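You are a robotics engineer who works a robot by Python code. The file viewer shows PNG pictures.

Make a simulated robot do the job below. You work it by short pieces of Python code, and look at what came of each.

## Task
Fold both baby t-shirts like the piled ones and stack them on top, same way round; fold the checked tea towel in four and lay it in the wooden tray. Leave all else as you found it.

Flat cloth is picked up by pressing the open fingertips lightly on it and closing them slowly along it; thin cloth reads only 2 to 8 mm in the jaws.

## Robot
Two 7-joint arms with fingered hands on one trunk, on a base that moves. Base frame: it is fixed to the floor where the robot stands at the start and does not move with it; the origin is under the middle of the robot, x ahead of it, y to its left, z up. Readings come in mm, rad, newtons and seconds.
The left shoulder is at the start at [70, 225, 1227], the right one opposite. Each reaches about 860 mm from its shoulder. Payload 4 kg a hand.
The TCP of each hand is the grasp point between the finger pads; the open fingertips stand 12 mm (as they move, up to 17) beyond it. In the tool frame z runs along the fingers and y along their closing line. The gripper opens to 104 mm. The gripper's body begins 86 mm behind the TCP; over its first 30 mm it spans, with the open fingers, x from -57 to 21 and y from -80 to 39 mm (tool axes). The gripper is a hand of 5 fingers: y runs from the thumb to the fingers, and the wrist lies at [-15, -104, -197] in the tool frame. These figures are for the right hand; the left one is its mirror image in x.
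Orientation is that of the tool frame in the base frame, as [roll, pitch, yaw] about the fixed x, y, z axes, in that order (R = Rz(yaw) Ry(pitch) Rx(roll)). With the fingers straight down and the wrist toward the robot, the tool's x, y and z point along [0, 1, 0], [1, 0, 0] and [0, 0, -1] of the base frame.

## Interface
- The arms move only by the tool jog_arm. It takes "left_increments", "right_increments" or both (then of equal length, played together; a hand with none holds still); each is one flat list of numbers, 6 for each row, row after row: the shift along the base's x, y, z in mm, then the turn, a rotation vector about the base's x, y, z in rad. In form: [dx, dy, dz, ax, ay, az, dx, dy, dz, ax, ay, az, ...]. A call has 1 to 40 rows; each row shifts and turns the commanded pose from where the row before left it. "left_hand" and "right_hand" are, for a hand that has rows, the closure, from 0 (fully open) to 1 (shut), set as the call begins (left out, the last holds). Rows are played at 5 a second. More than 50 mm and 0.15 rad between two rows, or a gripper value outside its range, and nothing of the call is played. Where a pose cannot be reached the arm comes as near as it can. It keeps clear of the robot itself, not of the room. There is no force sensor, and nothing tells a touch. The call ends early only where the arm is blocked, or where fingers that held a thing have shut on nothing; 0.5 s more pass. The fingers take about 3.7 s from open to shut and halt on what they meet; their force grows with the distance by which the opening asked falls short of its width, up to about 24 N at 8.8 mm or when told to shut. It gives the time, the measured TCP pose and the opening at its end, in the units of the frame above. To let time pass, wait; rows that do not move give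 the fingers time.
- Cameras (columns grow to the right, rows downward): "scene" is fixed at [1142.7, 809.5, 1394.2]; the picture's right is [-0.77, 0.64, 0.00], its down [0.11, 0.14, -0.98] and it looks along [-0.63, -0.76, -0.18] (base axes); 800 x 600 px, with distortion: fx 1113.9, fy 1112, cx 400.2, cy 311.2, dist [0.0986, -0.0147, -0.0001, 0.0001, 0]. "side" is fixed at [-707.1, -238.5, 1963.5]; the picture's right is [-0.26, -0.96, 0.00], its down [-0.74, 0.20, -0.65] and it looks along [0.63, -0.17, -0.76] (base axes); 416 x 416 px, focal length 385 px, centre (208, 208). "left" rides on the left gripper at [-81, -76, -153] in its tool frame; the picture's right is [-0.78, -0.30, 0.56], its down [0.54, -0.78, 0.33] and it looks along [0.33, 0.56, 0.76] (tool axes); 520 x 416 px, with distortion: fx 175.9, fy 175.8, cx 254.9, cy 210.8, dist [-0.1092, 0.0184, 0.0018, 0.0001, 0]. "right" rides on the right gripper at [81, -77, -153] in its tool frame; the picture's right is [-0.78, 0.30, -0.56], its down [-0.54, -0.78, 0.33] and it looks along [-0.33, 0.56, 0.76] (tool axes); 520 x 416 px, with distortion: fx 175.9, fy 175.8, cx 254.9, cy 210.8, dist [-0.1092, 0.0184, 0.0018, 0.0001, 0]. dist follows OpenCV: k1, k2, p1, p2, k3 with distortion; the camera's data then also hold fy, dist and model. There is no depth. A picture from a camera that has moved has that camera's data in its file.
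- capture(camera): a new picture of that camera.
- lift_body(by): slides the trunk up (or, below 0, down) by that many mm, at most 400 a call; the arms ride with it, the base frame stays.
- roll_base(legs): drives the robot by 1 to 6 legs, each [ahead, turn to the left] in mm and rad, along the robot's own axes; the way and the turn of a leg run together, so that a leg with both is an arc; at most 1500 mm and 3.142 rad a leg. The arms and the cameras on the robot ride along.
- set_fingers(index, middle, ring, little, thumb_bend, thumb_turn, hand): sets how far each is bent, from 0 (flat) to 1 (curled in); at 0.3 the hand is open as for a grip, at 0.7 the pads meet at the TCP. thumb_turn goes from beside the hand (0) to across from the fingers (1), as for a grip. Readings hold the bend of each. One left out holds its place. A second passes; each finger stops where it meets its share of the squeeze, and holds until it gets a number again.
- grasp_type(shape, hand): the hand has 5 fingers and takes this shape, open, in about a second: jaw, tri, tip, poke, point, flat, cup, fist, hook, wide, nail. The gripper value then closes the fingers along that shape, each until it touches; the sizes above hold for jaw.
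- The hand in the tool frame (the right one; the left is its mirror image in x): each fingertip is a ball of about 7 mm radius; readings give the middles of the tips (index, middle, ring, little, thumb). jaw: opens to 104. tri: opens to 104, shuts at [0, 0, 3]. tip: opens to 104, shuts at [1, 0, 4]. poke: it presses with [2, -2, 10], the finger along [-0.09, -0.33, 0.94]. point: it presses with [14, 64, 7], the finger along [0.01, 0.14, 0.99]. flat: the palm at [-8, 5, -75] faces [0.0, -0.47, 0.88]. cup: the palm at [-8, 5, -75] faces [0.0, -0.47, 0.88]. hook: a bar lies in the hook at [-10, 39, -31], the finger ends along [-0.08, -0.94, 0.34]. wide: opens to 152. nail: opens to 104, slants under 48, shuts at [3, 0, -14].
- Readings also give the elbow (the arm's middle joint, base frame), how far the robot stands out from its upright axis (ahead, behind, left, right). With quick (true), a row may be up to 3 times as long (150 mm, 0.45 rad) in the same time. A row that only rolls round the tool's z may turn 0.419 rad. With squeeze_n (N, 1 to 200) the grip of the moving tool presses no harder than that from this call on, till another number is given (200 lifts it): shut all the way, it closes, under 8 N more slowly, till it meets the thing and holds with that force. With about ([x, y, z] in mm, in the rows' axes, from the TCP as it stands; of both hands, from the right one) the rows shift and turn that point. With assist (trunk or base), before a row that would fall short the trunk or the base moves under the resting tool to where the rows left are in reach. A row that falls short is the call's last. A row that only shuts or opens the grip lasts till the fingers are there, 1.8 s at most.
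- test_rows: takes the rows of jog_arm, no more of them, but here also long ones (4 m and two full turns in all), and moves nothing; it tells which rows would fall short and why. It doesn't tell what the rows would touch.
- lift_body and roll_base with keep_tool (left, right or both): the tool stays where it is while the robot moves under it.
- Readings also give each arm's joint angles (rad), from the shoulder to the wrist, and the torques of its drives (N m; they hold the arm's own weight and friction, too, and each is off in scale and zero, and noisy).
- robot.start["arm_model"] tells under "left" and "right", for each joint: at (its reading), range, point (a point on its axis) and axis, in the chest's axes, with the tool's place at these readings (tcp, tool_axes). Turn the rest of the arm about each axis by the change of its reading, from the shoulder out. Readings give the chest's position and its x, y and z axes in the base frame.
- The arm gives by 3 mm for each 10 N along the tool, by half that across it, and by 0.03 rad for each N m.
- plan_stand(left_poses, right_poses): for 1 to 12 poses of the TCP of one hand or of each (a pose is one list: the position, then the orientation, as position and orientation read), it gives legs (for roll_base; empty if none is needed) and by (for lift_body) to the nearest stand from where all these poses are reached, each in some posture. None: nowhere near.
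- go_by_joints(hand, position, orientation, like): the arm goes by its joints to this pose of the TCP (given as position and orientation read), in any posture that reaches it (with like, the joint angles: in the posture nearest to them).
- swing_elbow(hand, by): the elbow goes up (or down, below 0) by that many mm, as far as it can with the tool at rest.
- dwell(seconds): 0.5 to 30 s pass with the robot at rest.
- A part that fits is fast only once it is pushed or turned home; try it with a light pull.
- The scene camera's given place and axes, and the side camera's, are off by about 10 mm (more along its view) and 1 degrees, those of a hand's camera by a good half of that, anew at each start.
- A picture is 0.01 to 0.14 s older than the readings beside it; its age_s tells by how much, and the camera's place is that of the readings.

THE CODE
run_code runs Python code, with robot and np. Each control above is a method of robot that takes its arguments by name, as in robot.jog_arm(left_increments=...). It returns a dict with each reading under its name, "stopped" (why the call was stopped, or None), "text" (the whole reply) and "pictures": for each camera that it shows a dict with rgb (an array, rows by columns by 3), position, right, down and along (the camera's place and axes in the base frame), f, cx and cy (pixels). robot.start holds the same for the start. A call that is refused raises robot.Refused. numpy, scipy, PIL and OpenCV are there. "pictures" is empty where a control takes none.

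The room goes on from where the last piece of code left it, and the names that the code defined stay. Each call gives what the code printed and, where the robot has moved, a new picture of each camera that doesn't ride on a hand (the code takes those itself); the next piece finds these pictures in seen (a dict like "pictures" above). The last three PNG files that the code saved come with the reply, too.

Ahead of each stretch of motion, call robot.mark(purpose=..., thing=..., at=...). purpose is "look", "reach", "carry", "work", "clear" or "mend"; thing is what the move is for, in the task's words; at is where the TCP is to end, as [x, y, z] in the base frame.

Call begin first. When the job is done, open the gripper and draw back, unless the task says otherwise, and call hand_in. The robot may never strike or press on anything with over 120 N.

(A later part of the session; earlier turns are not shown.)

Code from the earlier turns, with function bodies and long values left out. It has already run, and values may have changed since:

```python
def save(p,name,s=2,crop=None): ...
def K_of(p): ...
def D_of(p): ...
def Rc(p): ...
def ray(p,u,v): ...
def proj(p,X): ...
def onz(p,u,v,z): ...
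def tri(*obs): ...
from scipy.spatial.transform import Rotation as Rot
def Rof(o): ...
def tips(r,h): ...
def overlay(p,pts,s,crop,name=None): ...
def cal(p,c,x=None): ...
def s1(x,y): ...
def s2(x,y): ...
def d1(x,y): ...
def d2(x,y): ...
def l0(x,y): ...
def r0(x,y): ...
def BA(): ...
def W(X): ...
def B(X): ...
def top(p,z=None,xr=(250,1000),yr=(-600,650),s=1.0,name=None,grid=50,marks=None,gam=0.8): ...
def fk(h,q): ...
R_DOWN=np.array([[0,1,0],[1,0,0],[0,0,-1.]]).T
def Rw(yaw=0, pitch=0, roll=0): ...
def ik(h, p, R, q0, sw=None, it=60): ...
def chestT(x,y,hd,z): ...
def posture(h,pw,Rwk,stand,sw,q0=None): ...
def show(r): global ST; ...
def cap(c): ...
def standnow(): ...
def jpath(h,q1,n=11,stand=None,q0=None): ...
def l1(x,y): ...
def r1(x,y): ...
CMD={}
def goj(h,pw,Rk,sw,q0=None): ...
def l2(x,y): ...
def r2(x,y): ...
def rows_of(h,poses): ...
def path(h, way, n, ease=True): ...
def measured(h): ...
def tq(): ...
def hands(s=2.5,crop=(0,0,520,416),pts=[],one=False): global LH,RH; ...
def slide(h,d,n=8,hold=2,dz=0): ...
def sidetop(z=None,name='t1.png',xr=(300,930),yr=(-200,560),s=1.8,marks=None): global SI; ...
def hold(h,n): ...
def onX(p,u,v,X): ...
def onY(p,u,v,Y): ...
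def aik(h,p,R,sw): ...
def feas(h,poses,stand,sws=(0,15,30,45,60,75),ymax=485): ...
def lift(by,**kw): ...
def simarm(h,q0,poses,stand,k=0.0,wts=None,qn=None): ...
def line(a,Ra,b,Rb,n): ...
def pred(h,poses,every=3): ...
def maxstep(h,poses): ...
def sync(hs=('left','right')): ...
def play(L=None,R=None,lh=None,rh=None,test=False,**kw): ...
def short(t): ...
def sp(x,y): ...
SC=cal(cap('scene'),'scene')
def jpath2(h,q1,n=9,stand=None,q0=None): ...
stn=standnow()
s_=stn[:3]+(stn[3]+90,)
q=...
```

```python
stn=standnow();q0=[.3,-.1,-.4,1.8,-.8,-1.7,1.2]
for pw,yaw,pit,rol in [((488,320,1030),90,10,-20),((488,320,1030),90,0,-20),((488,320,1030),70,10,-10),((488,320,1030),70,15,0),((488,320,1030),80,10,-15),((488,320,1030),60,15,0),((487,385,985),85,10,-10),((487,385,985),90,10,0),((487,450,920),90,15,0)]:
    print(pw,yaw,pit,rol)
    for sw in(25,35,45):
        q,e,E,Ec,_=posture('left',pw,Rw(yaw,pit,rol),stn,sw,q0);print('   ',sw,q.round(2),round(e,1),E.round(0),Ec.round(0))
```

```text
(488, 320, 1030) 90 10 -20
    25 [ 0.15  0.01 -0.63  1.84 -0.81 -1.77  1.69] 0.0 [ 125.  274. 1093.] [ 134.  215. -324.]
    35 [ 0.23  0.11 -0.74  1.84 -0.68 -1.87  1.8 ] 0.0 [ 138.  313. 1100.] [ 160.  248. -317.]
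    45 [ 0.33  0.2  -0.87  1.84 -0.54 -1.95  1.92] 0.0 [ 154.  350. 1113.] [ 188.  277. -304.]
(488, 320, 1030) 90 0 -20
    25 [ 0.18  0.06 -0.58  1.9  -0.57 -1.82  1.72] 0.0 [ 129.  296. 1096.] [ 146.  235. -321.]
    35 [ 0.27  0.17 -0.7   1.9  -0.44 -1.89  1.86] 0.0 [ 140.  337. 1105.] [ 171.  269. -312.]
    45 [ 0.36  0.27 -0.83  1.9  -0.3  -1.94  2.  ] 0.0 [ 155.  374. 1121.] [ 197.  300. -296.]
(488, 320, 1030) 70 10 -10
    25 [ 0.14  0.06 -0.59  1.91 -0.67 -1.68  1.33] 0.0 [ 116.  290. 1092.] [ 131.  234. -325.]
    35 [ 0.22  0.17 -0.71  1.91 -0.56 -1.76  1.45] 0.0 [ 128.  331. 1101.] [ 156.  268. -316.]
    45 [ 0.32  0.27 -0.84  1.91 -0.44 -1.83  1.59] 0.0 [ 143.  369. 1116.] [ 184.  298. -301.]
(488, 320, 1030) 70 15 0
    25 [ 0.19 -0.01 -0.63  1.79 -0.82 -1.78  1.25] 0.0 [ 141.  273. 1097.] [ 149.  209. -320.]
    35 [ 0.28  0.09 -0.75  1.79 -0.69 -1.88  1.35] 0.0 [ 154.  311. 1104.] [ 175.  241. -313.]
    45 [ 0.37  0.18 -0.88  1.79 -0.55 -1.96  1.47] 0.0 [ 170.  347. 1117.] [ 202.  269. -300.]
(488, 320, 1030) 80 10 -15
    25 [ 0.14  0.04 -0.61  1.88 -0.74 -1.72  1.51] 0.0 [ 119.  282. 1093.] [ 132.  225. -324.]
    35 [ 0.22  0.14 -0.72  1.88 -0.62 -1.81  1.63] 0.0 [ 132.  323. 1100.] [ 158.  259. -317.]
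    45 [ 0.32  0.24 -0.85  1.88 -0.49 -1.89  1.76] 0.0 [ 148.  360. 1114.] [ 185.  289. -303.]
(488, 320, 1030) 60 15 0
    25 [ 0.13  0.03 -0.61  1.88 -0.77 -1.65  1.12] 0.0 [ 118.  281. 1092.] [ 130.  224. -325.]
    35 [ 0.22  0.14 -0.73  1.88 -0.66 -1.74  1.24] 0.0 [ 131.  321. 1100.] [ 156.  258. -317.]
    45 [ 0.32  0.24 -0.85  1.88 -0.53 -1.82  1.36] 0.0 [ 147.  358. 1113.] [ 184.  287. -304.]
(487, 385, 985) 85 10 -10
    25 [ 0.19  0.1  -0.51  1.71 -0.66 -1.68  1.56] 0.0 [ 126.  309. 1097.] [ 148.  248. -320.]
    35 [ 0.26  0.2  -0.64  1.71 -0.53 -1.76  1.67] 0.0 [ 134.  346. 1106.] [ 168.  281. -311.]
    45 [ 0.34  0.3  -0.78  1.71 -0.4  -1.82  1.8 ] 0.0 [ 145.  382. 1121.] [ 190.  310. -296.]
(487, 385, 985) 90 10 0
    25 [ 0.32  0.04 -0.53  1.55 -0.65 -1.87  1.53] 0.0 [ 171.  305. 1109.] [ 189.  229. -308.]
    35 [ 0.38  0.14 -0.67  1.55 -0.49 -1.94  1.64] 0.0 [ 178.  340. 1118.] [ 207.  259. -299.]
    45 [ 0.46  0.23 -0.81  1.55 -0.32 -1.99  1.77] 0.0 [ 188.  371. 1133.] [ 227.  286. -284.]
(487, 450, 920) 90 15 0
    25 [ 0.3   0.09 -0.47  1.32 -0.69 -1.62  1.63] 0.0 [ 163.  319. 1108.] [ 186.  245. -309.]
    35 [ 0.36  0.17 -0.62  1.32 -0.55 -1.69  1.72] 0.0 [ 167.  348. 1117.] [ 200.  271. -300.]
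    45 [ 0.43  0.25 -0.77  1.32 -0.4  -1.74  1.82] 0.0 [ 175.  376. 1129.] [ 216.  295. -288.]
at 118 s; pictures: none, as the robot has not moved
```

```python
q,e,E,Ec,_=posture('left',(490,318,1040),Rw(70,10,-10),stn,32,q0);print(q);jpath2('left',q)
goj('left',(490,318,1040),Rw(70,10,-10),32,q0)
hands(3);SC=cal(cap('scene'),'scene');overlay(SC,[],5,(290,270,560,470),'scene1.png');
```

```text
[ 0.214  0.133 -0.678  1.926 -0.59  -1.77   1.404]
   0.0 tcp [ 558.  148. 1090.] ypr [-70.   8.   0.] wrist [ 526.  275. 1271.] elbow [ 254.  400. 1188.]
   0.12 tcp [ 547.  163. 1062.] ypr [-57.  -0.  -3.] wrist [ 512.  263. 1258.] elbow [ 242.  391. 1173.]
   0.25 tcp [ 538.  179. 1040.] ypr [-42.  -7.  -4.] wrist [ 496.  253. 1247.] elbow [ 228.  381. 1159.]
   0.38 tcp [ 531.  196. 1025.] ypr [-25. -11.  -2.] wrist [ 480.  243. 1238.] elbow [ 213.  372. 1146.]
   0.5 tcp [ 525.  216. 1015.] ypr [ -6. -12.   1.] wrist [ 464.  234. 1230.] elbow [ 198.  362. 1134.]
   0.62 tcp [ 520.  237. 1012.] ypr [13. -9.  3.] wrist [ 448.  225. 1223.] elbow [ 182.  352. 1123.]
   0.75 tcp [ 513.  261. 1014.] ypr [32. -3.  2.] wrist [ 431.  218. 1218.] elbow [ 165.  341. 1114.]
   0.88 tcp [ 504.  289. 1024.] ypr [51.  3. -2.] wrist [ 414.  212. 1214.] elbow [ 148.  330. 1106.]
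   1.0 tcp [ 490.  318. 1040.] ypr [ 70.  10. -10.] wrist [ 397.  207. 1211.] elbow [ 130.  320. 1099.]
t 122.2 stopped None
left W [ 490.2  318.  1039.8] yaw/pitch/roll [ 70.2  10.  -10.1] open 0.0 elbow [ 126.  308. 1098.] q [ 0.19  0.1  -0.65  1.92 -0.62 -1.74  1.37]
right W [ 540.  -110.3 1005.1] yaw/pitch/roll [35.1  5.2 -0.1] open 41.2 elbow [ 331. -453. 1314.] q [-0.02  1.29 -0.7   2.2   0.23 -0.67  1.  ]
chest [  71.    25.6 1418.1] 19.8 base [73.1 24.6] 20.0
at 124 s; pictures: scene, side, left.png, right.png, scene1.png
```

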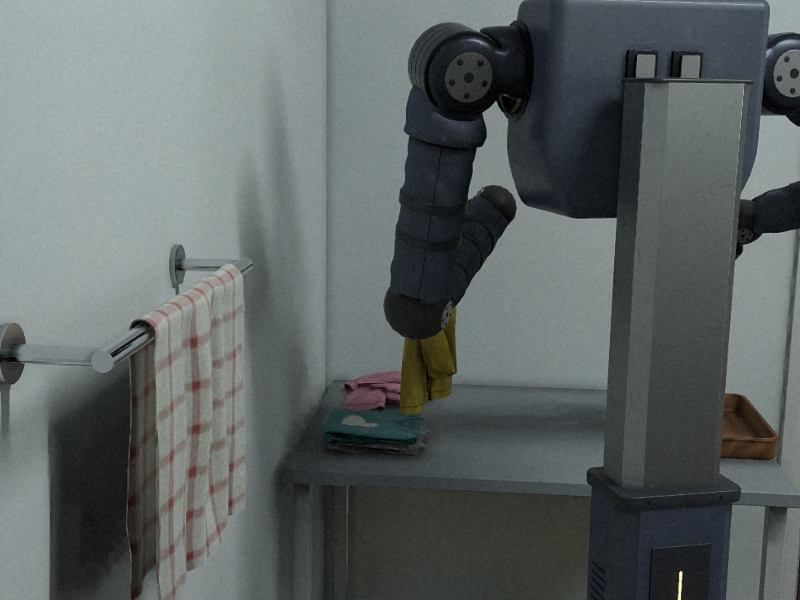

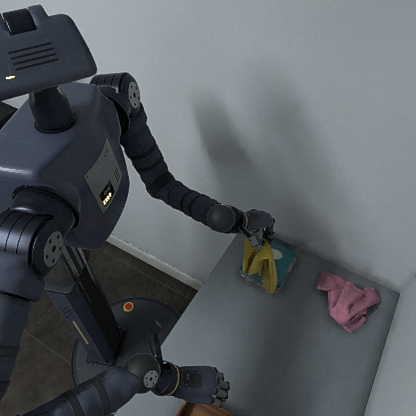

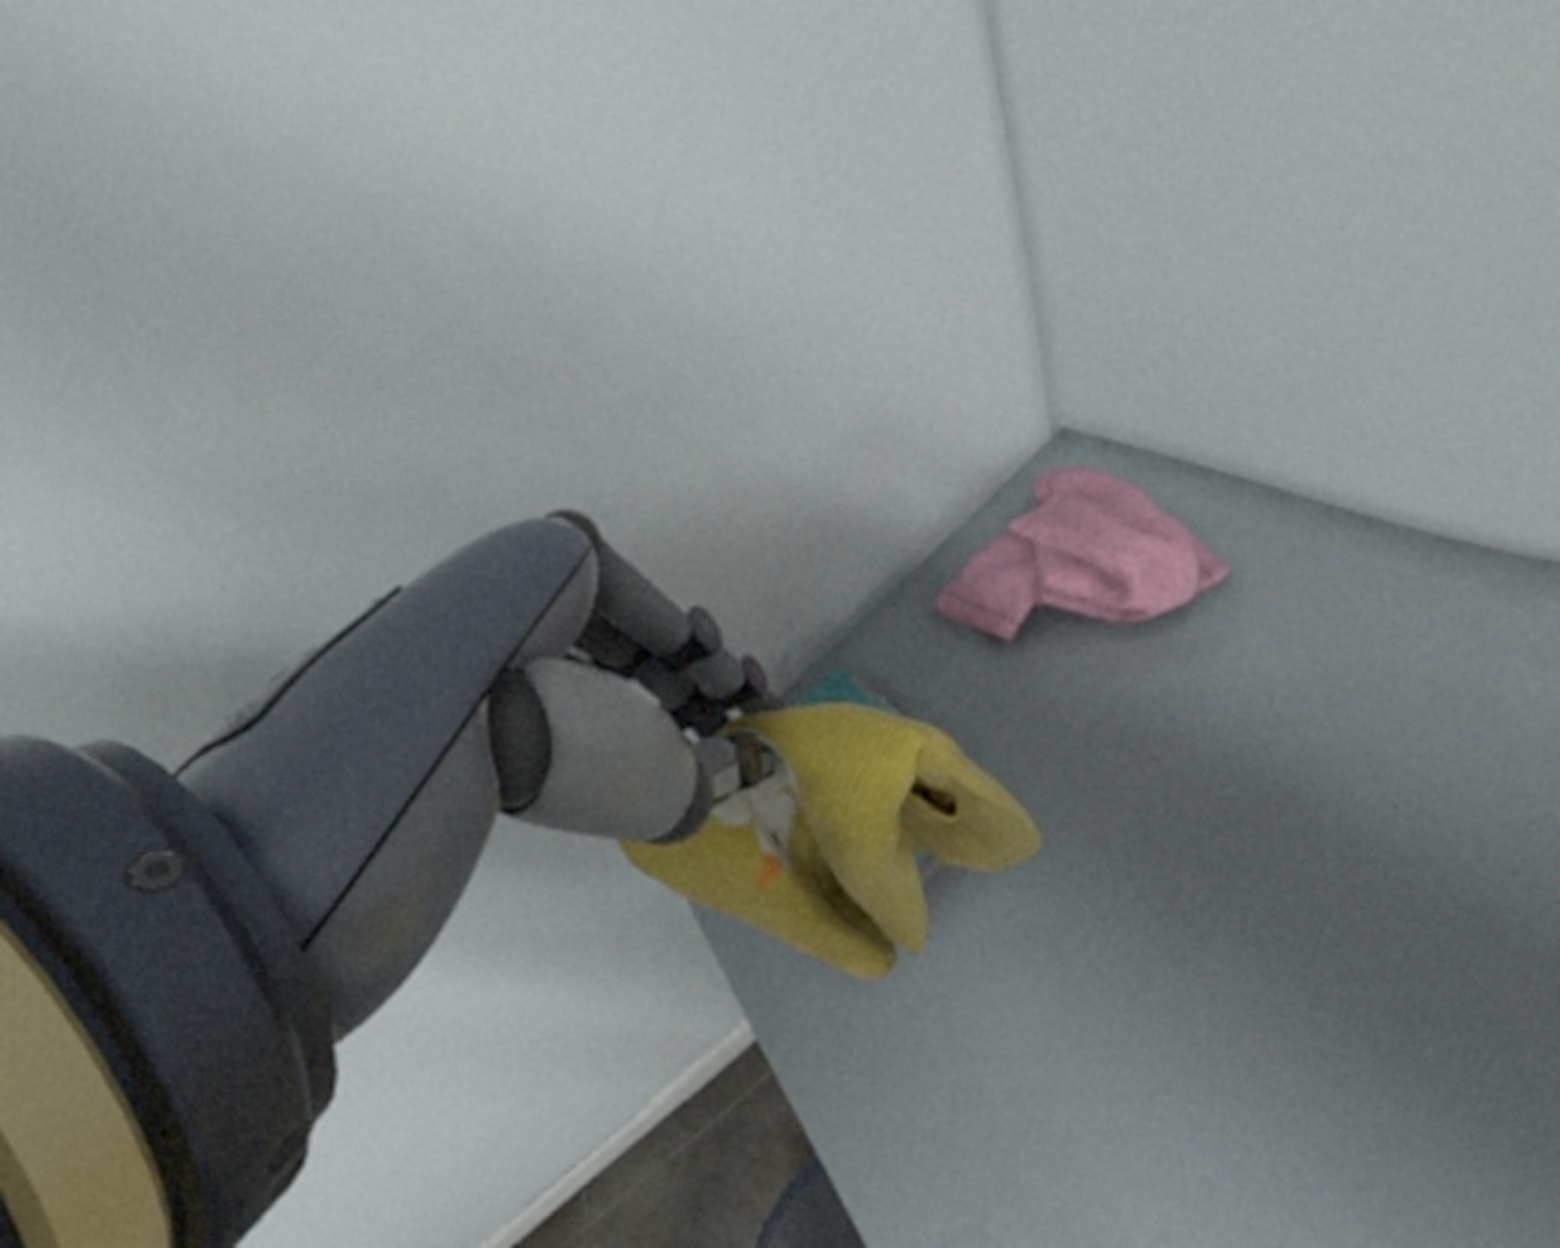

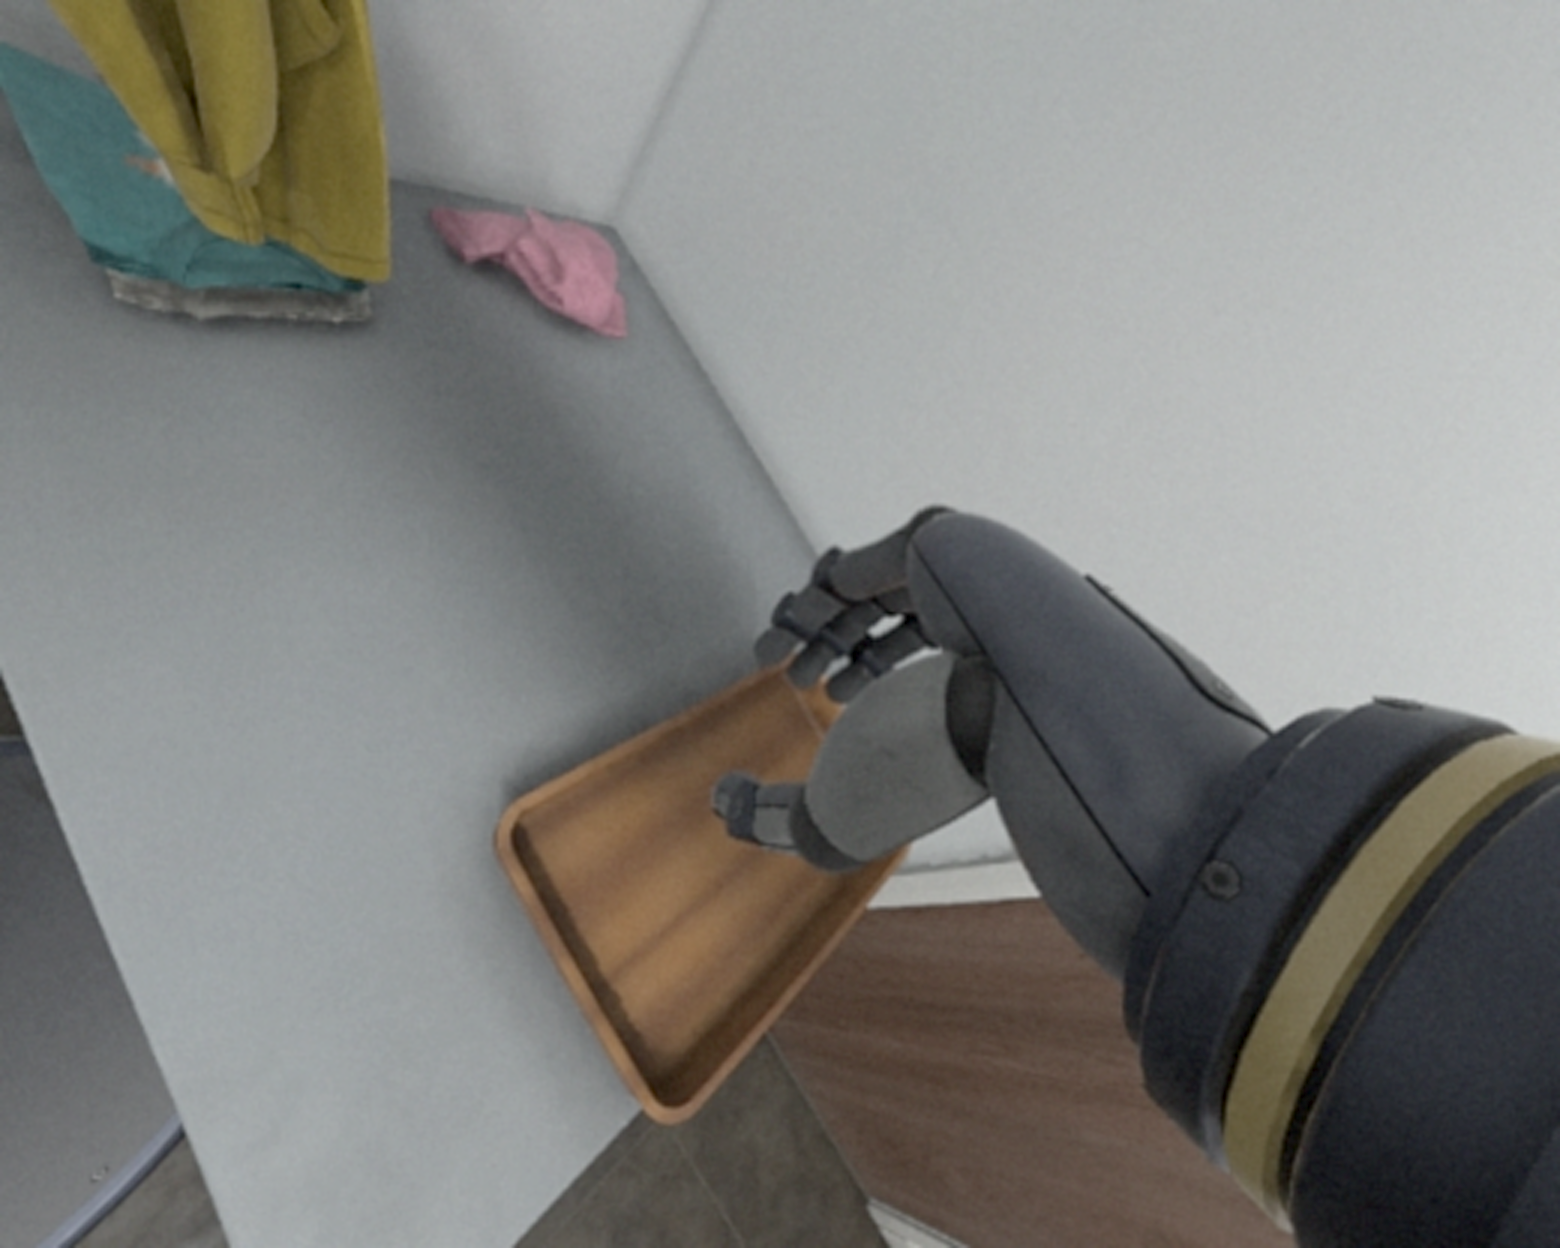

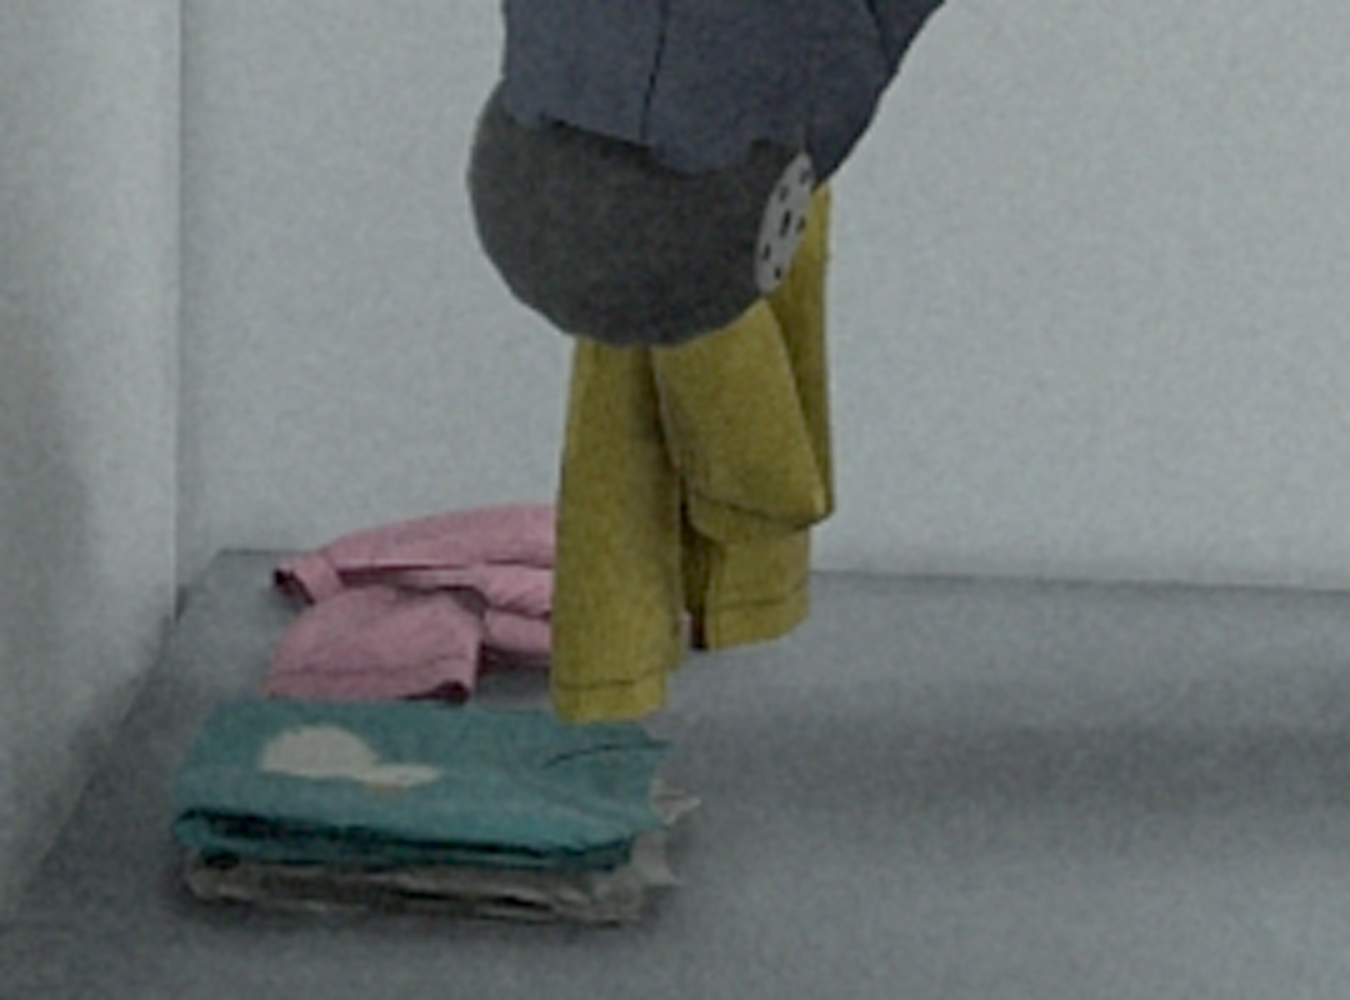

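```python
import inspect
print(CMD)
SC=cal(cap('scene'),'scene')
```

```text
{'left': (array([ 490.,  318., 1040.]), array([[-0.915,  0.337,  0.222],
       [ 0.365,  0.925,  0.101],
       [-0.171,  0.174, -0.97 ]])), 'right': (array([ 540., -110., 1005.]), array([[-0.574,  0.816,  0.071],
       [ 0.819,  0.571,  0.05 ],
       [ 0.   ,  0.087, -0.996]]))}
at 127 s; pictures: none, as the robot has not moved
```

```python
overlay(SC,[],5,(290,220,560,470),'s1.png')
sidetop(821,xr=(300,930),yr=(0,560),s=1.6)
hands(2.0,one=True)
print(ST['left_joint angles'])
```

```text
[0.19, 0.101, -0.646, 1.922, -0.625, -1.742, 1.374]
at 127 s; pictures: s1.png, t1.png
```

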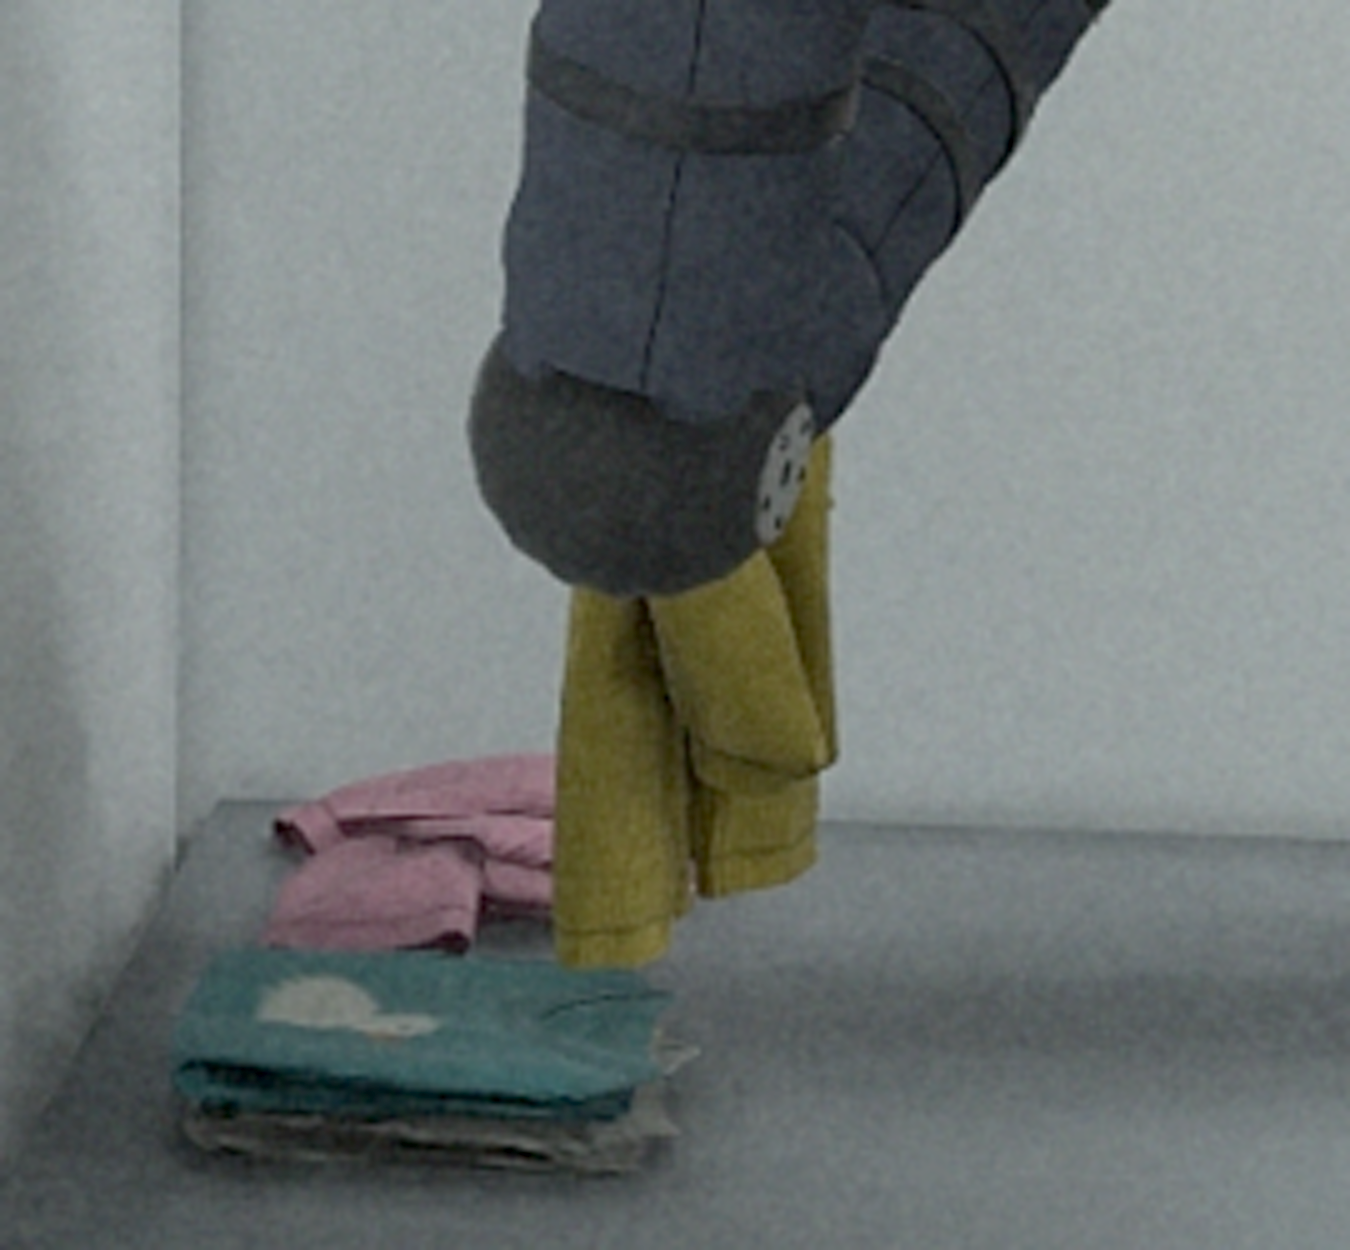

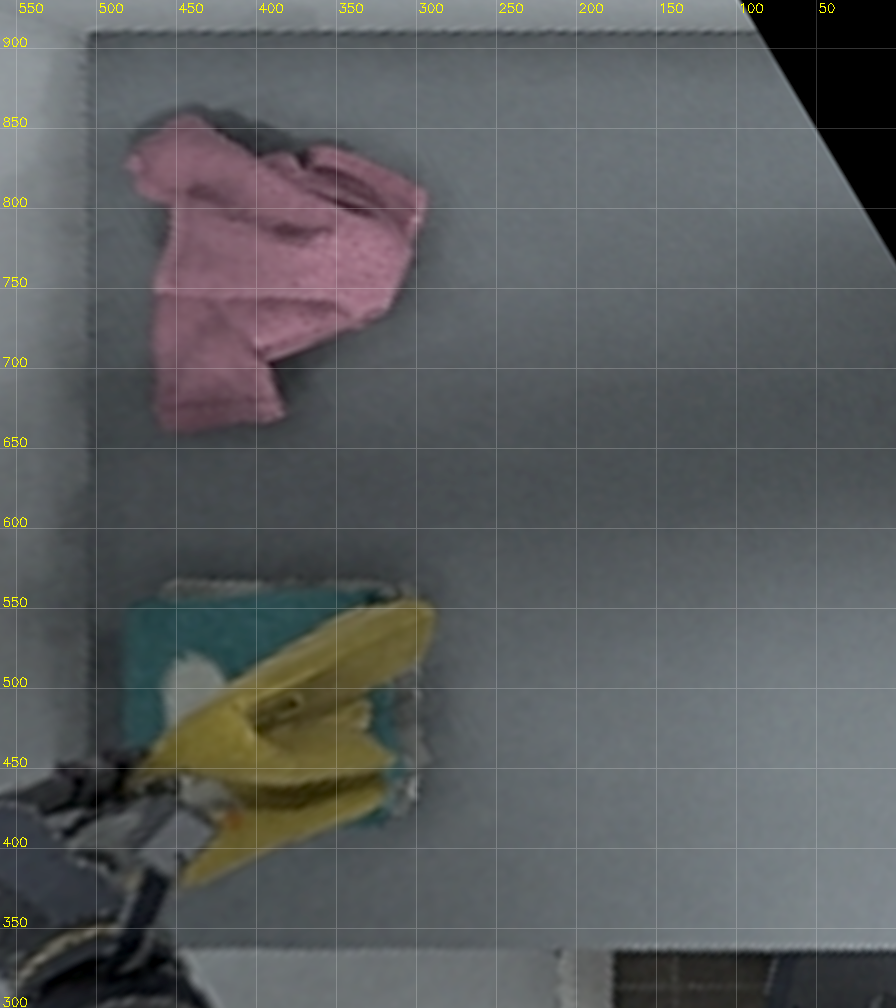

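View hands.png

```text
The path hands.png is not an absolute path, it should start with `/`. Maybe you meant /hands.png?
```

```python
import os;print(os.getcwd())
overlay(LH,[],2.5,(0,0,520,416),'left.png')
overlay(RH,[],2.5,(0,0,520,416),'right.png')
overlay(SI,[],8,(40,60,200,220),'s2.png')
Lp=path('left',[((488,335,1008),Rw(80,10,-10)),((487,385,985),Rw(85,10,-10)),((487,450,920),Rw(90,15,-5)),((487,488,858),Rw(90,20,0))],18)
pred('left',Lp,2)
```

```text
/workdir/runs/start0
    left 1 [ 489.  322. 1027.] E [ 126.  301. 1097.] [ 0.18  0.08 -0.64  1.87 -0.66 -1.74  1.43]
    left 3 [ 488.  333. 1011.] E [ 128.  296. 1097.] [ 0.18  0.06 -0.61  1.8  -0.68 -1.75  1.5 ]
    left 5 [487. 359. 996.] E [ 127.  302. 1097.] [ 0.18  0.08 -0.57  1.75 -0.67 -1.72  1.54]
    left 7 [487. 393. 980.] E [ 128.  313. 1099.] [ 0.2   0.11 -0.52  1.68 -0.65 -1.67  1.58]
    left 9 [487. 421. 954.] E [ 134.  320. 1101.] [ 0.22  0.12 -0.5   1.56 -0.66 -1.63  1.62]
    left 11 [487. 445. 926.] E [ 143.  324. 1105.] [ 0.25  0.12 -0.49  1.41 -0.68 -1.58  1.68]
    left 13 [487. 465. 900.] E [ 155.  326. 1108.] [ 0.29  0.12 -0.49  1.26 -0.7  -1.53  1.73]
    left 15 [487. 479. 876.] E [ 169.  327. 1113.] [ 0.33  0.1  -0.5   1.1  -0.73 -1.47  1.79]
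    left 17 [487. 488. 858.] E [ 182.  326. 1118.] [ 0.37  0.09 -0.51  0.97 -0.75 -1.43  1.84]
at 127 s; pictures: left.png, right.png, s2.png
```

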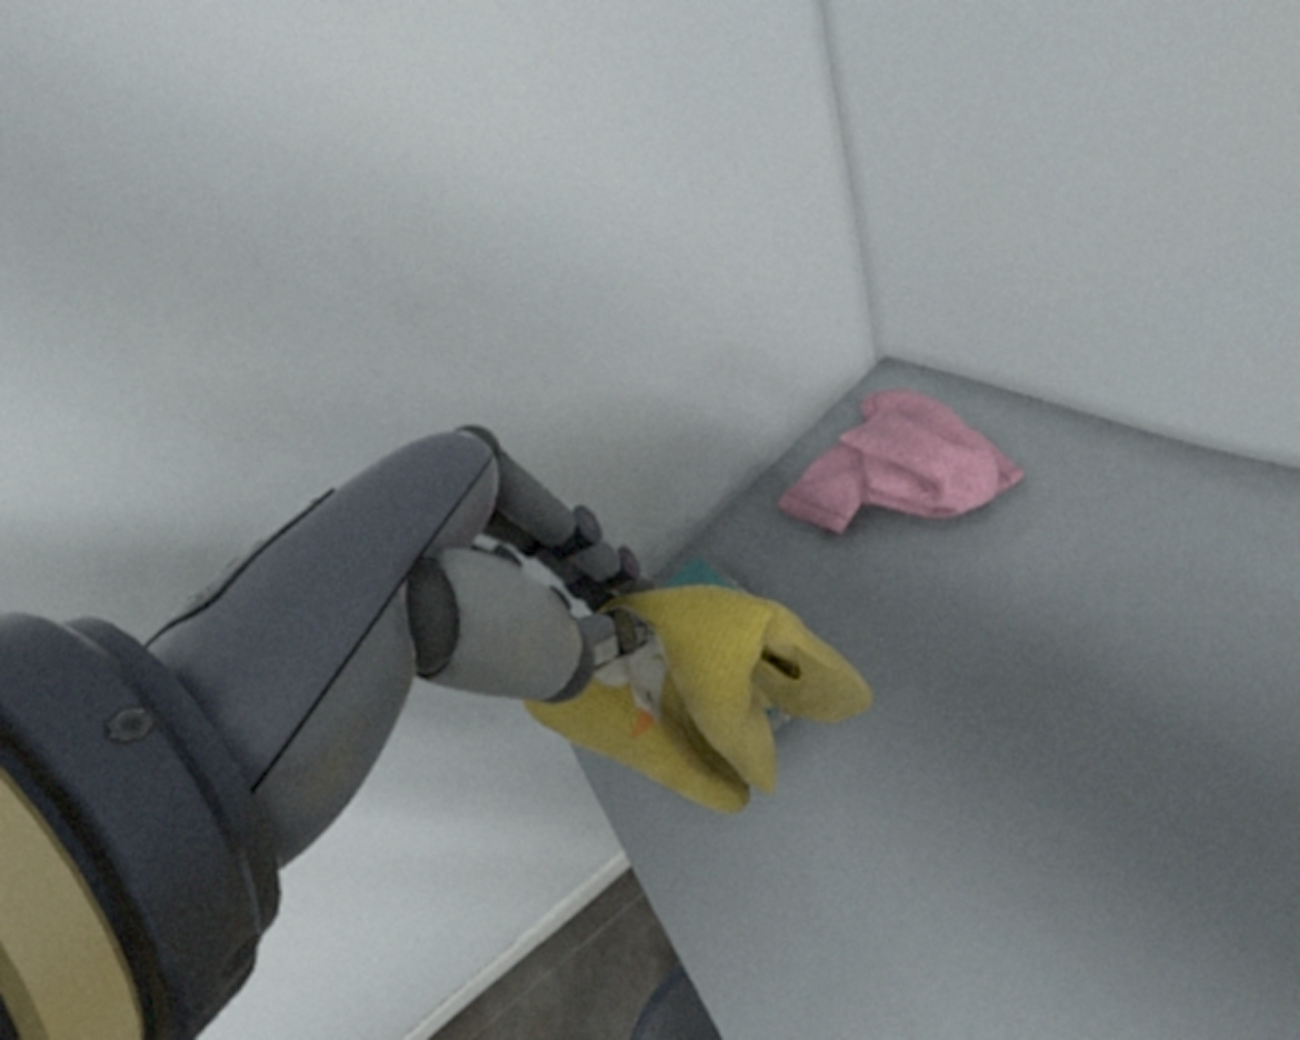

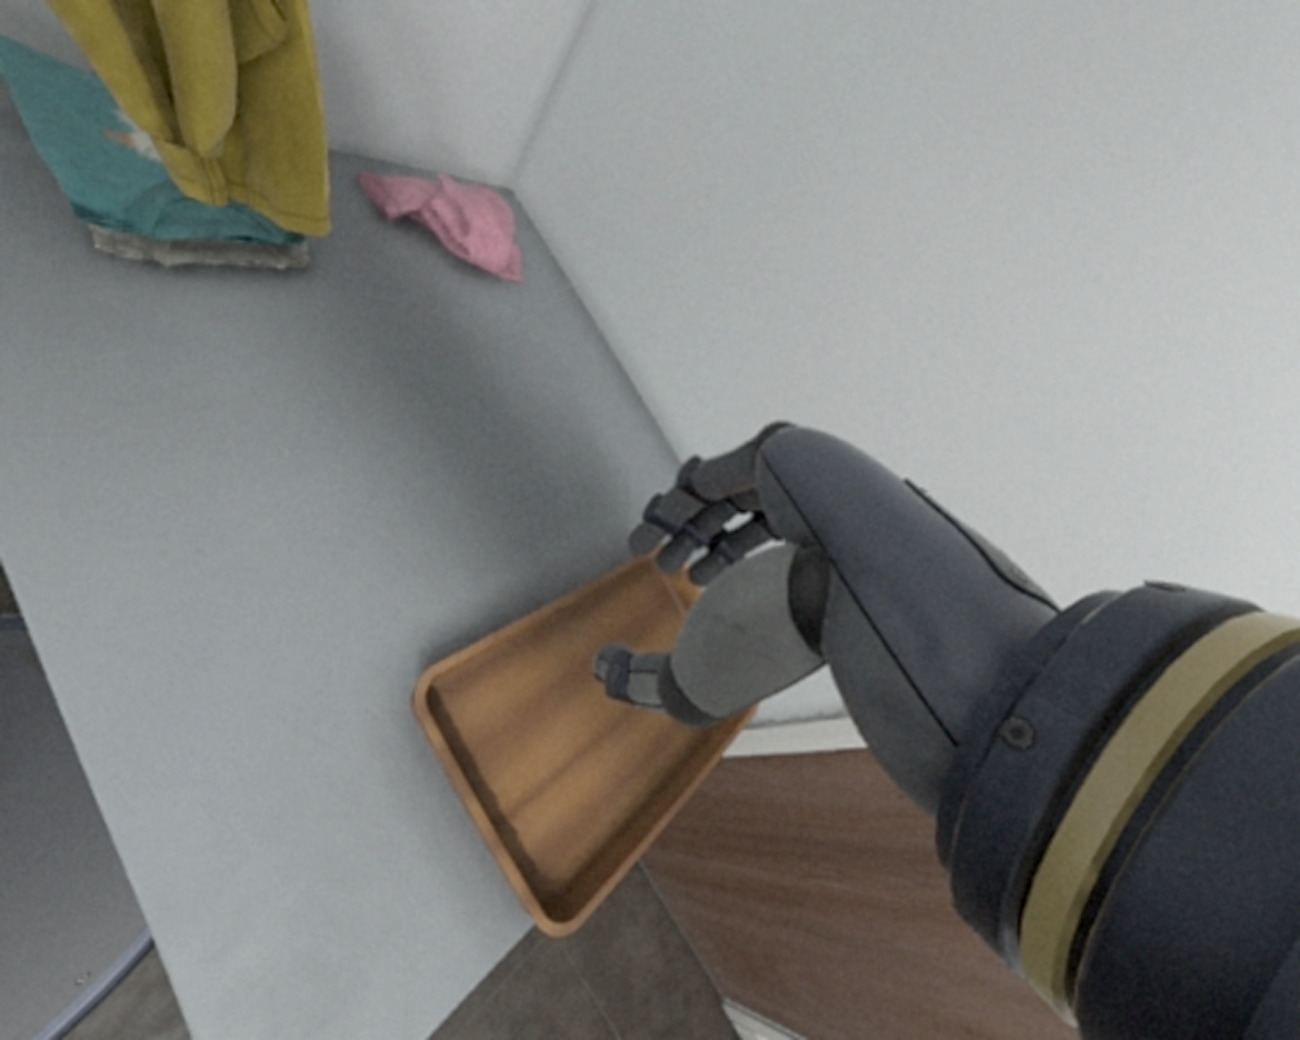

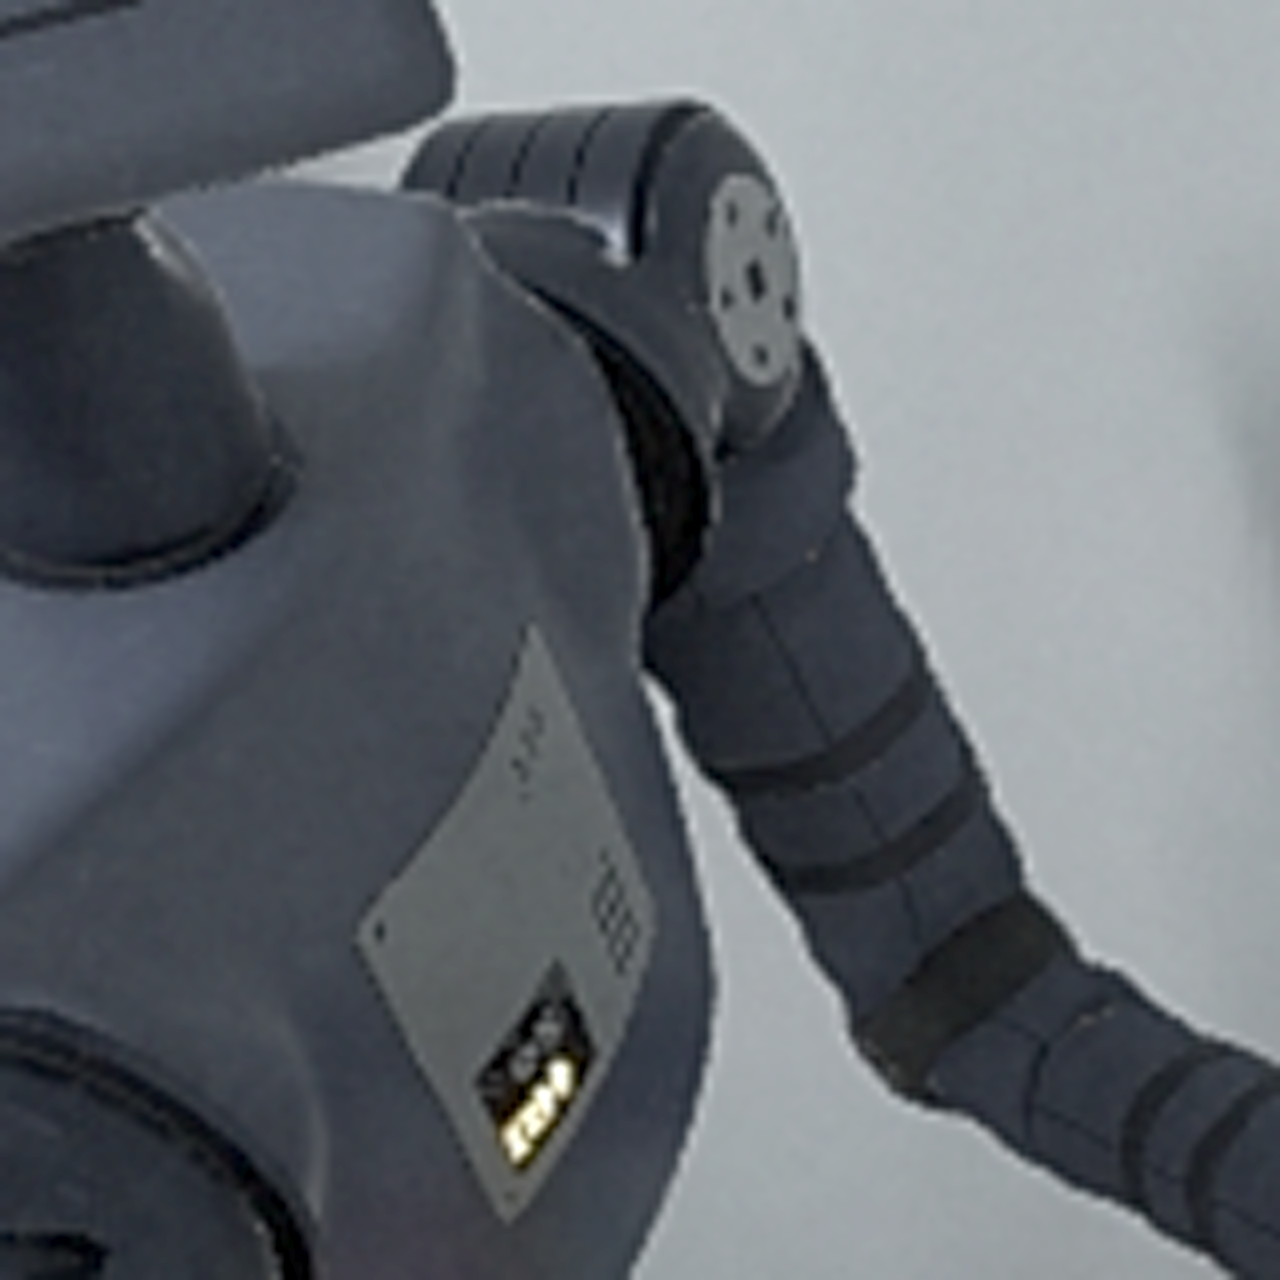

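```python
robot.mark(purpose='carry',thing='yellow baby t-shirt',at=B([487,470,850]).tolist())
Lp=path('left',[((488,333,1010),Rw(80,10,-10)),((487,380,985),Rw(85,10,-10))],7)
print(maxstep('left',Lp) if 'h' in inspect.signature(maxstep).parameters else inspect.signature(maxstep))
r=play(Lp)
SC=cal(cap('scene'),'scene');overlay(SC,[],5,(290,270,560,470),'s1.png')
hands(2.5)
```

```text
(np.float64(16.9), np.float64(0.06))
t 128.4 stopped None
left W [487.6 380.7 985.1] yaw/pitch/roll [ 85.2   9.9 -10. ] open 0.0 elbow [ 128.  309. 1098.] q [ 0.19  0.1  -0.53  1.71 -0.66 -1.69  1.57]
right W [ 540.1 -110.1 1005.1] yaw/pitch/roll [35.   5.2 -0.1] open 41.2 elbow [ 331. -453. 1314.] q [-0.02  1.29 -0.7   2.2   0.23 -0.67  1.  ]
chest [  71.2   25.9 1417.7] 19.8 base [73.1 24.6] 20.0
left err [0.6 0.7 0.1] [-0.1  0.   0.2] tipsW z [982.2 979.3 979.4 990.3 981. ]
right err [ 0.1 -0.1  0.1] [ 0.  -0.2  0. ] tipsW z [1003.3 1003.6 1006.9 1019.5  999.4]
at 129 s; pictures: scene, side, s1.png, left.png, right.png
```

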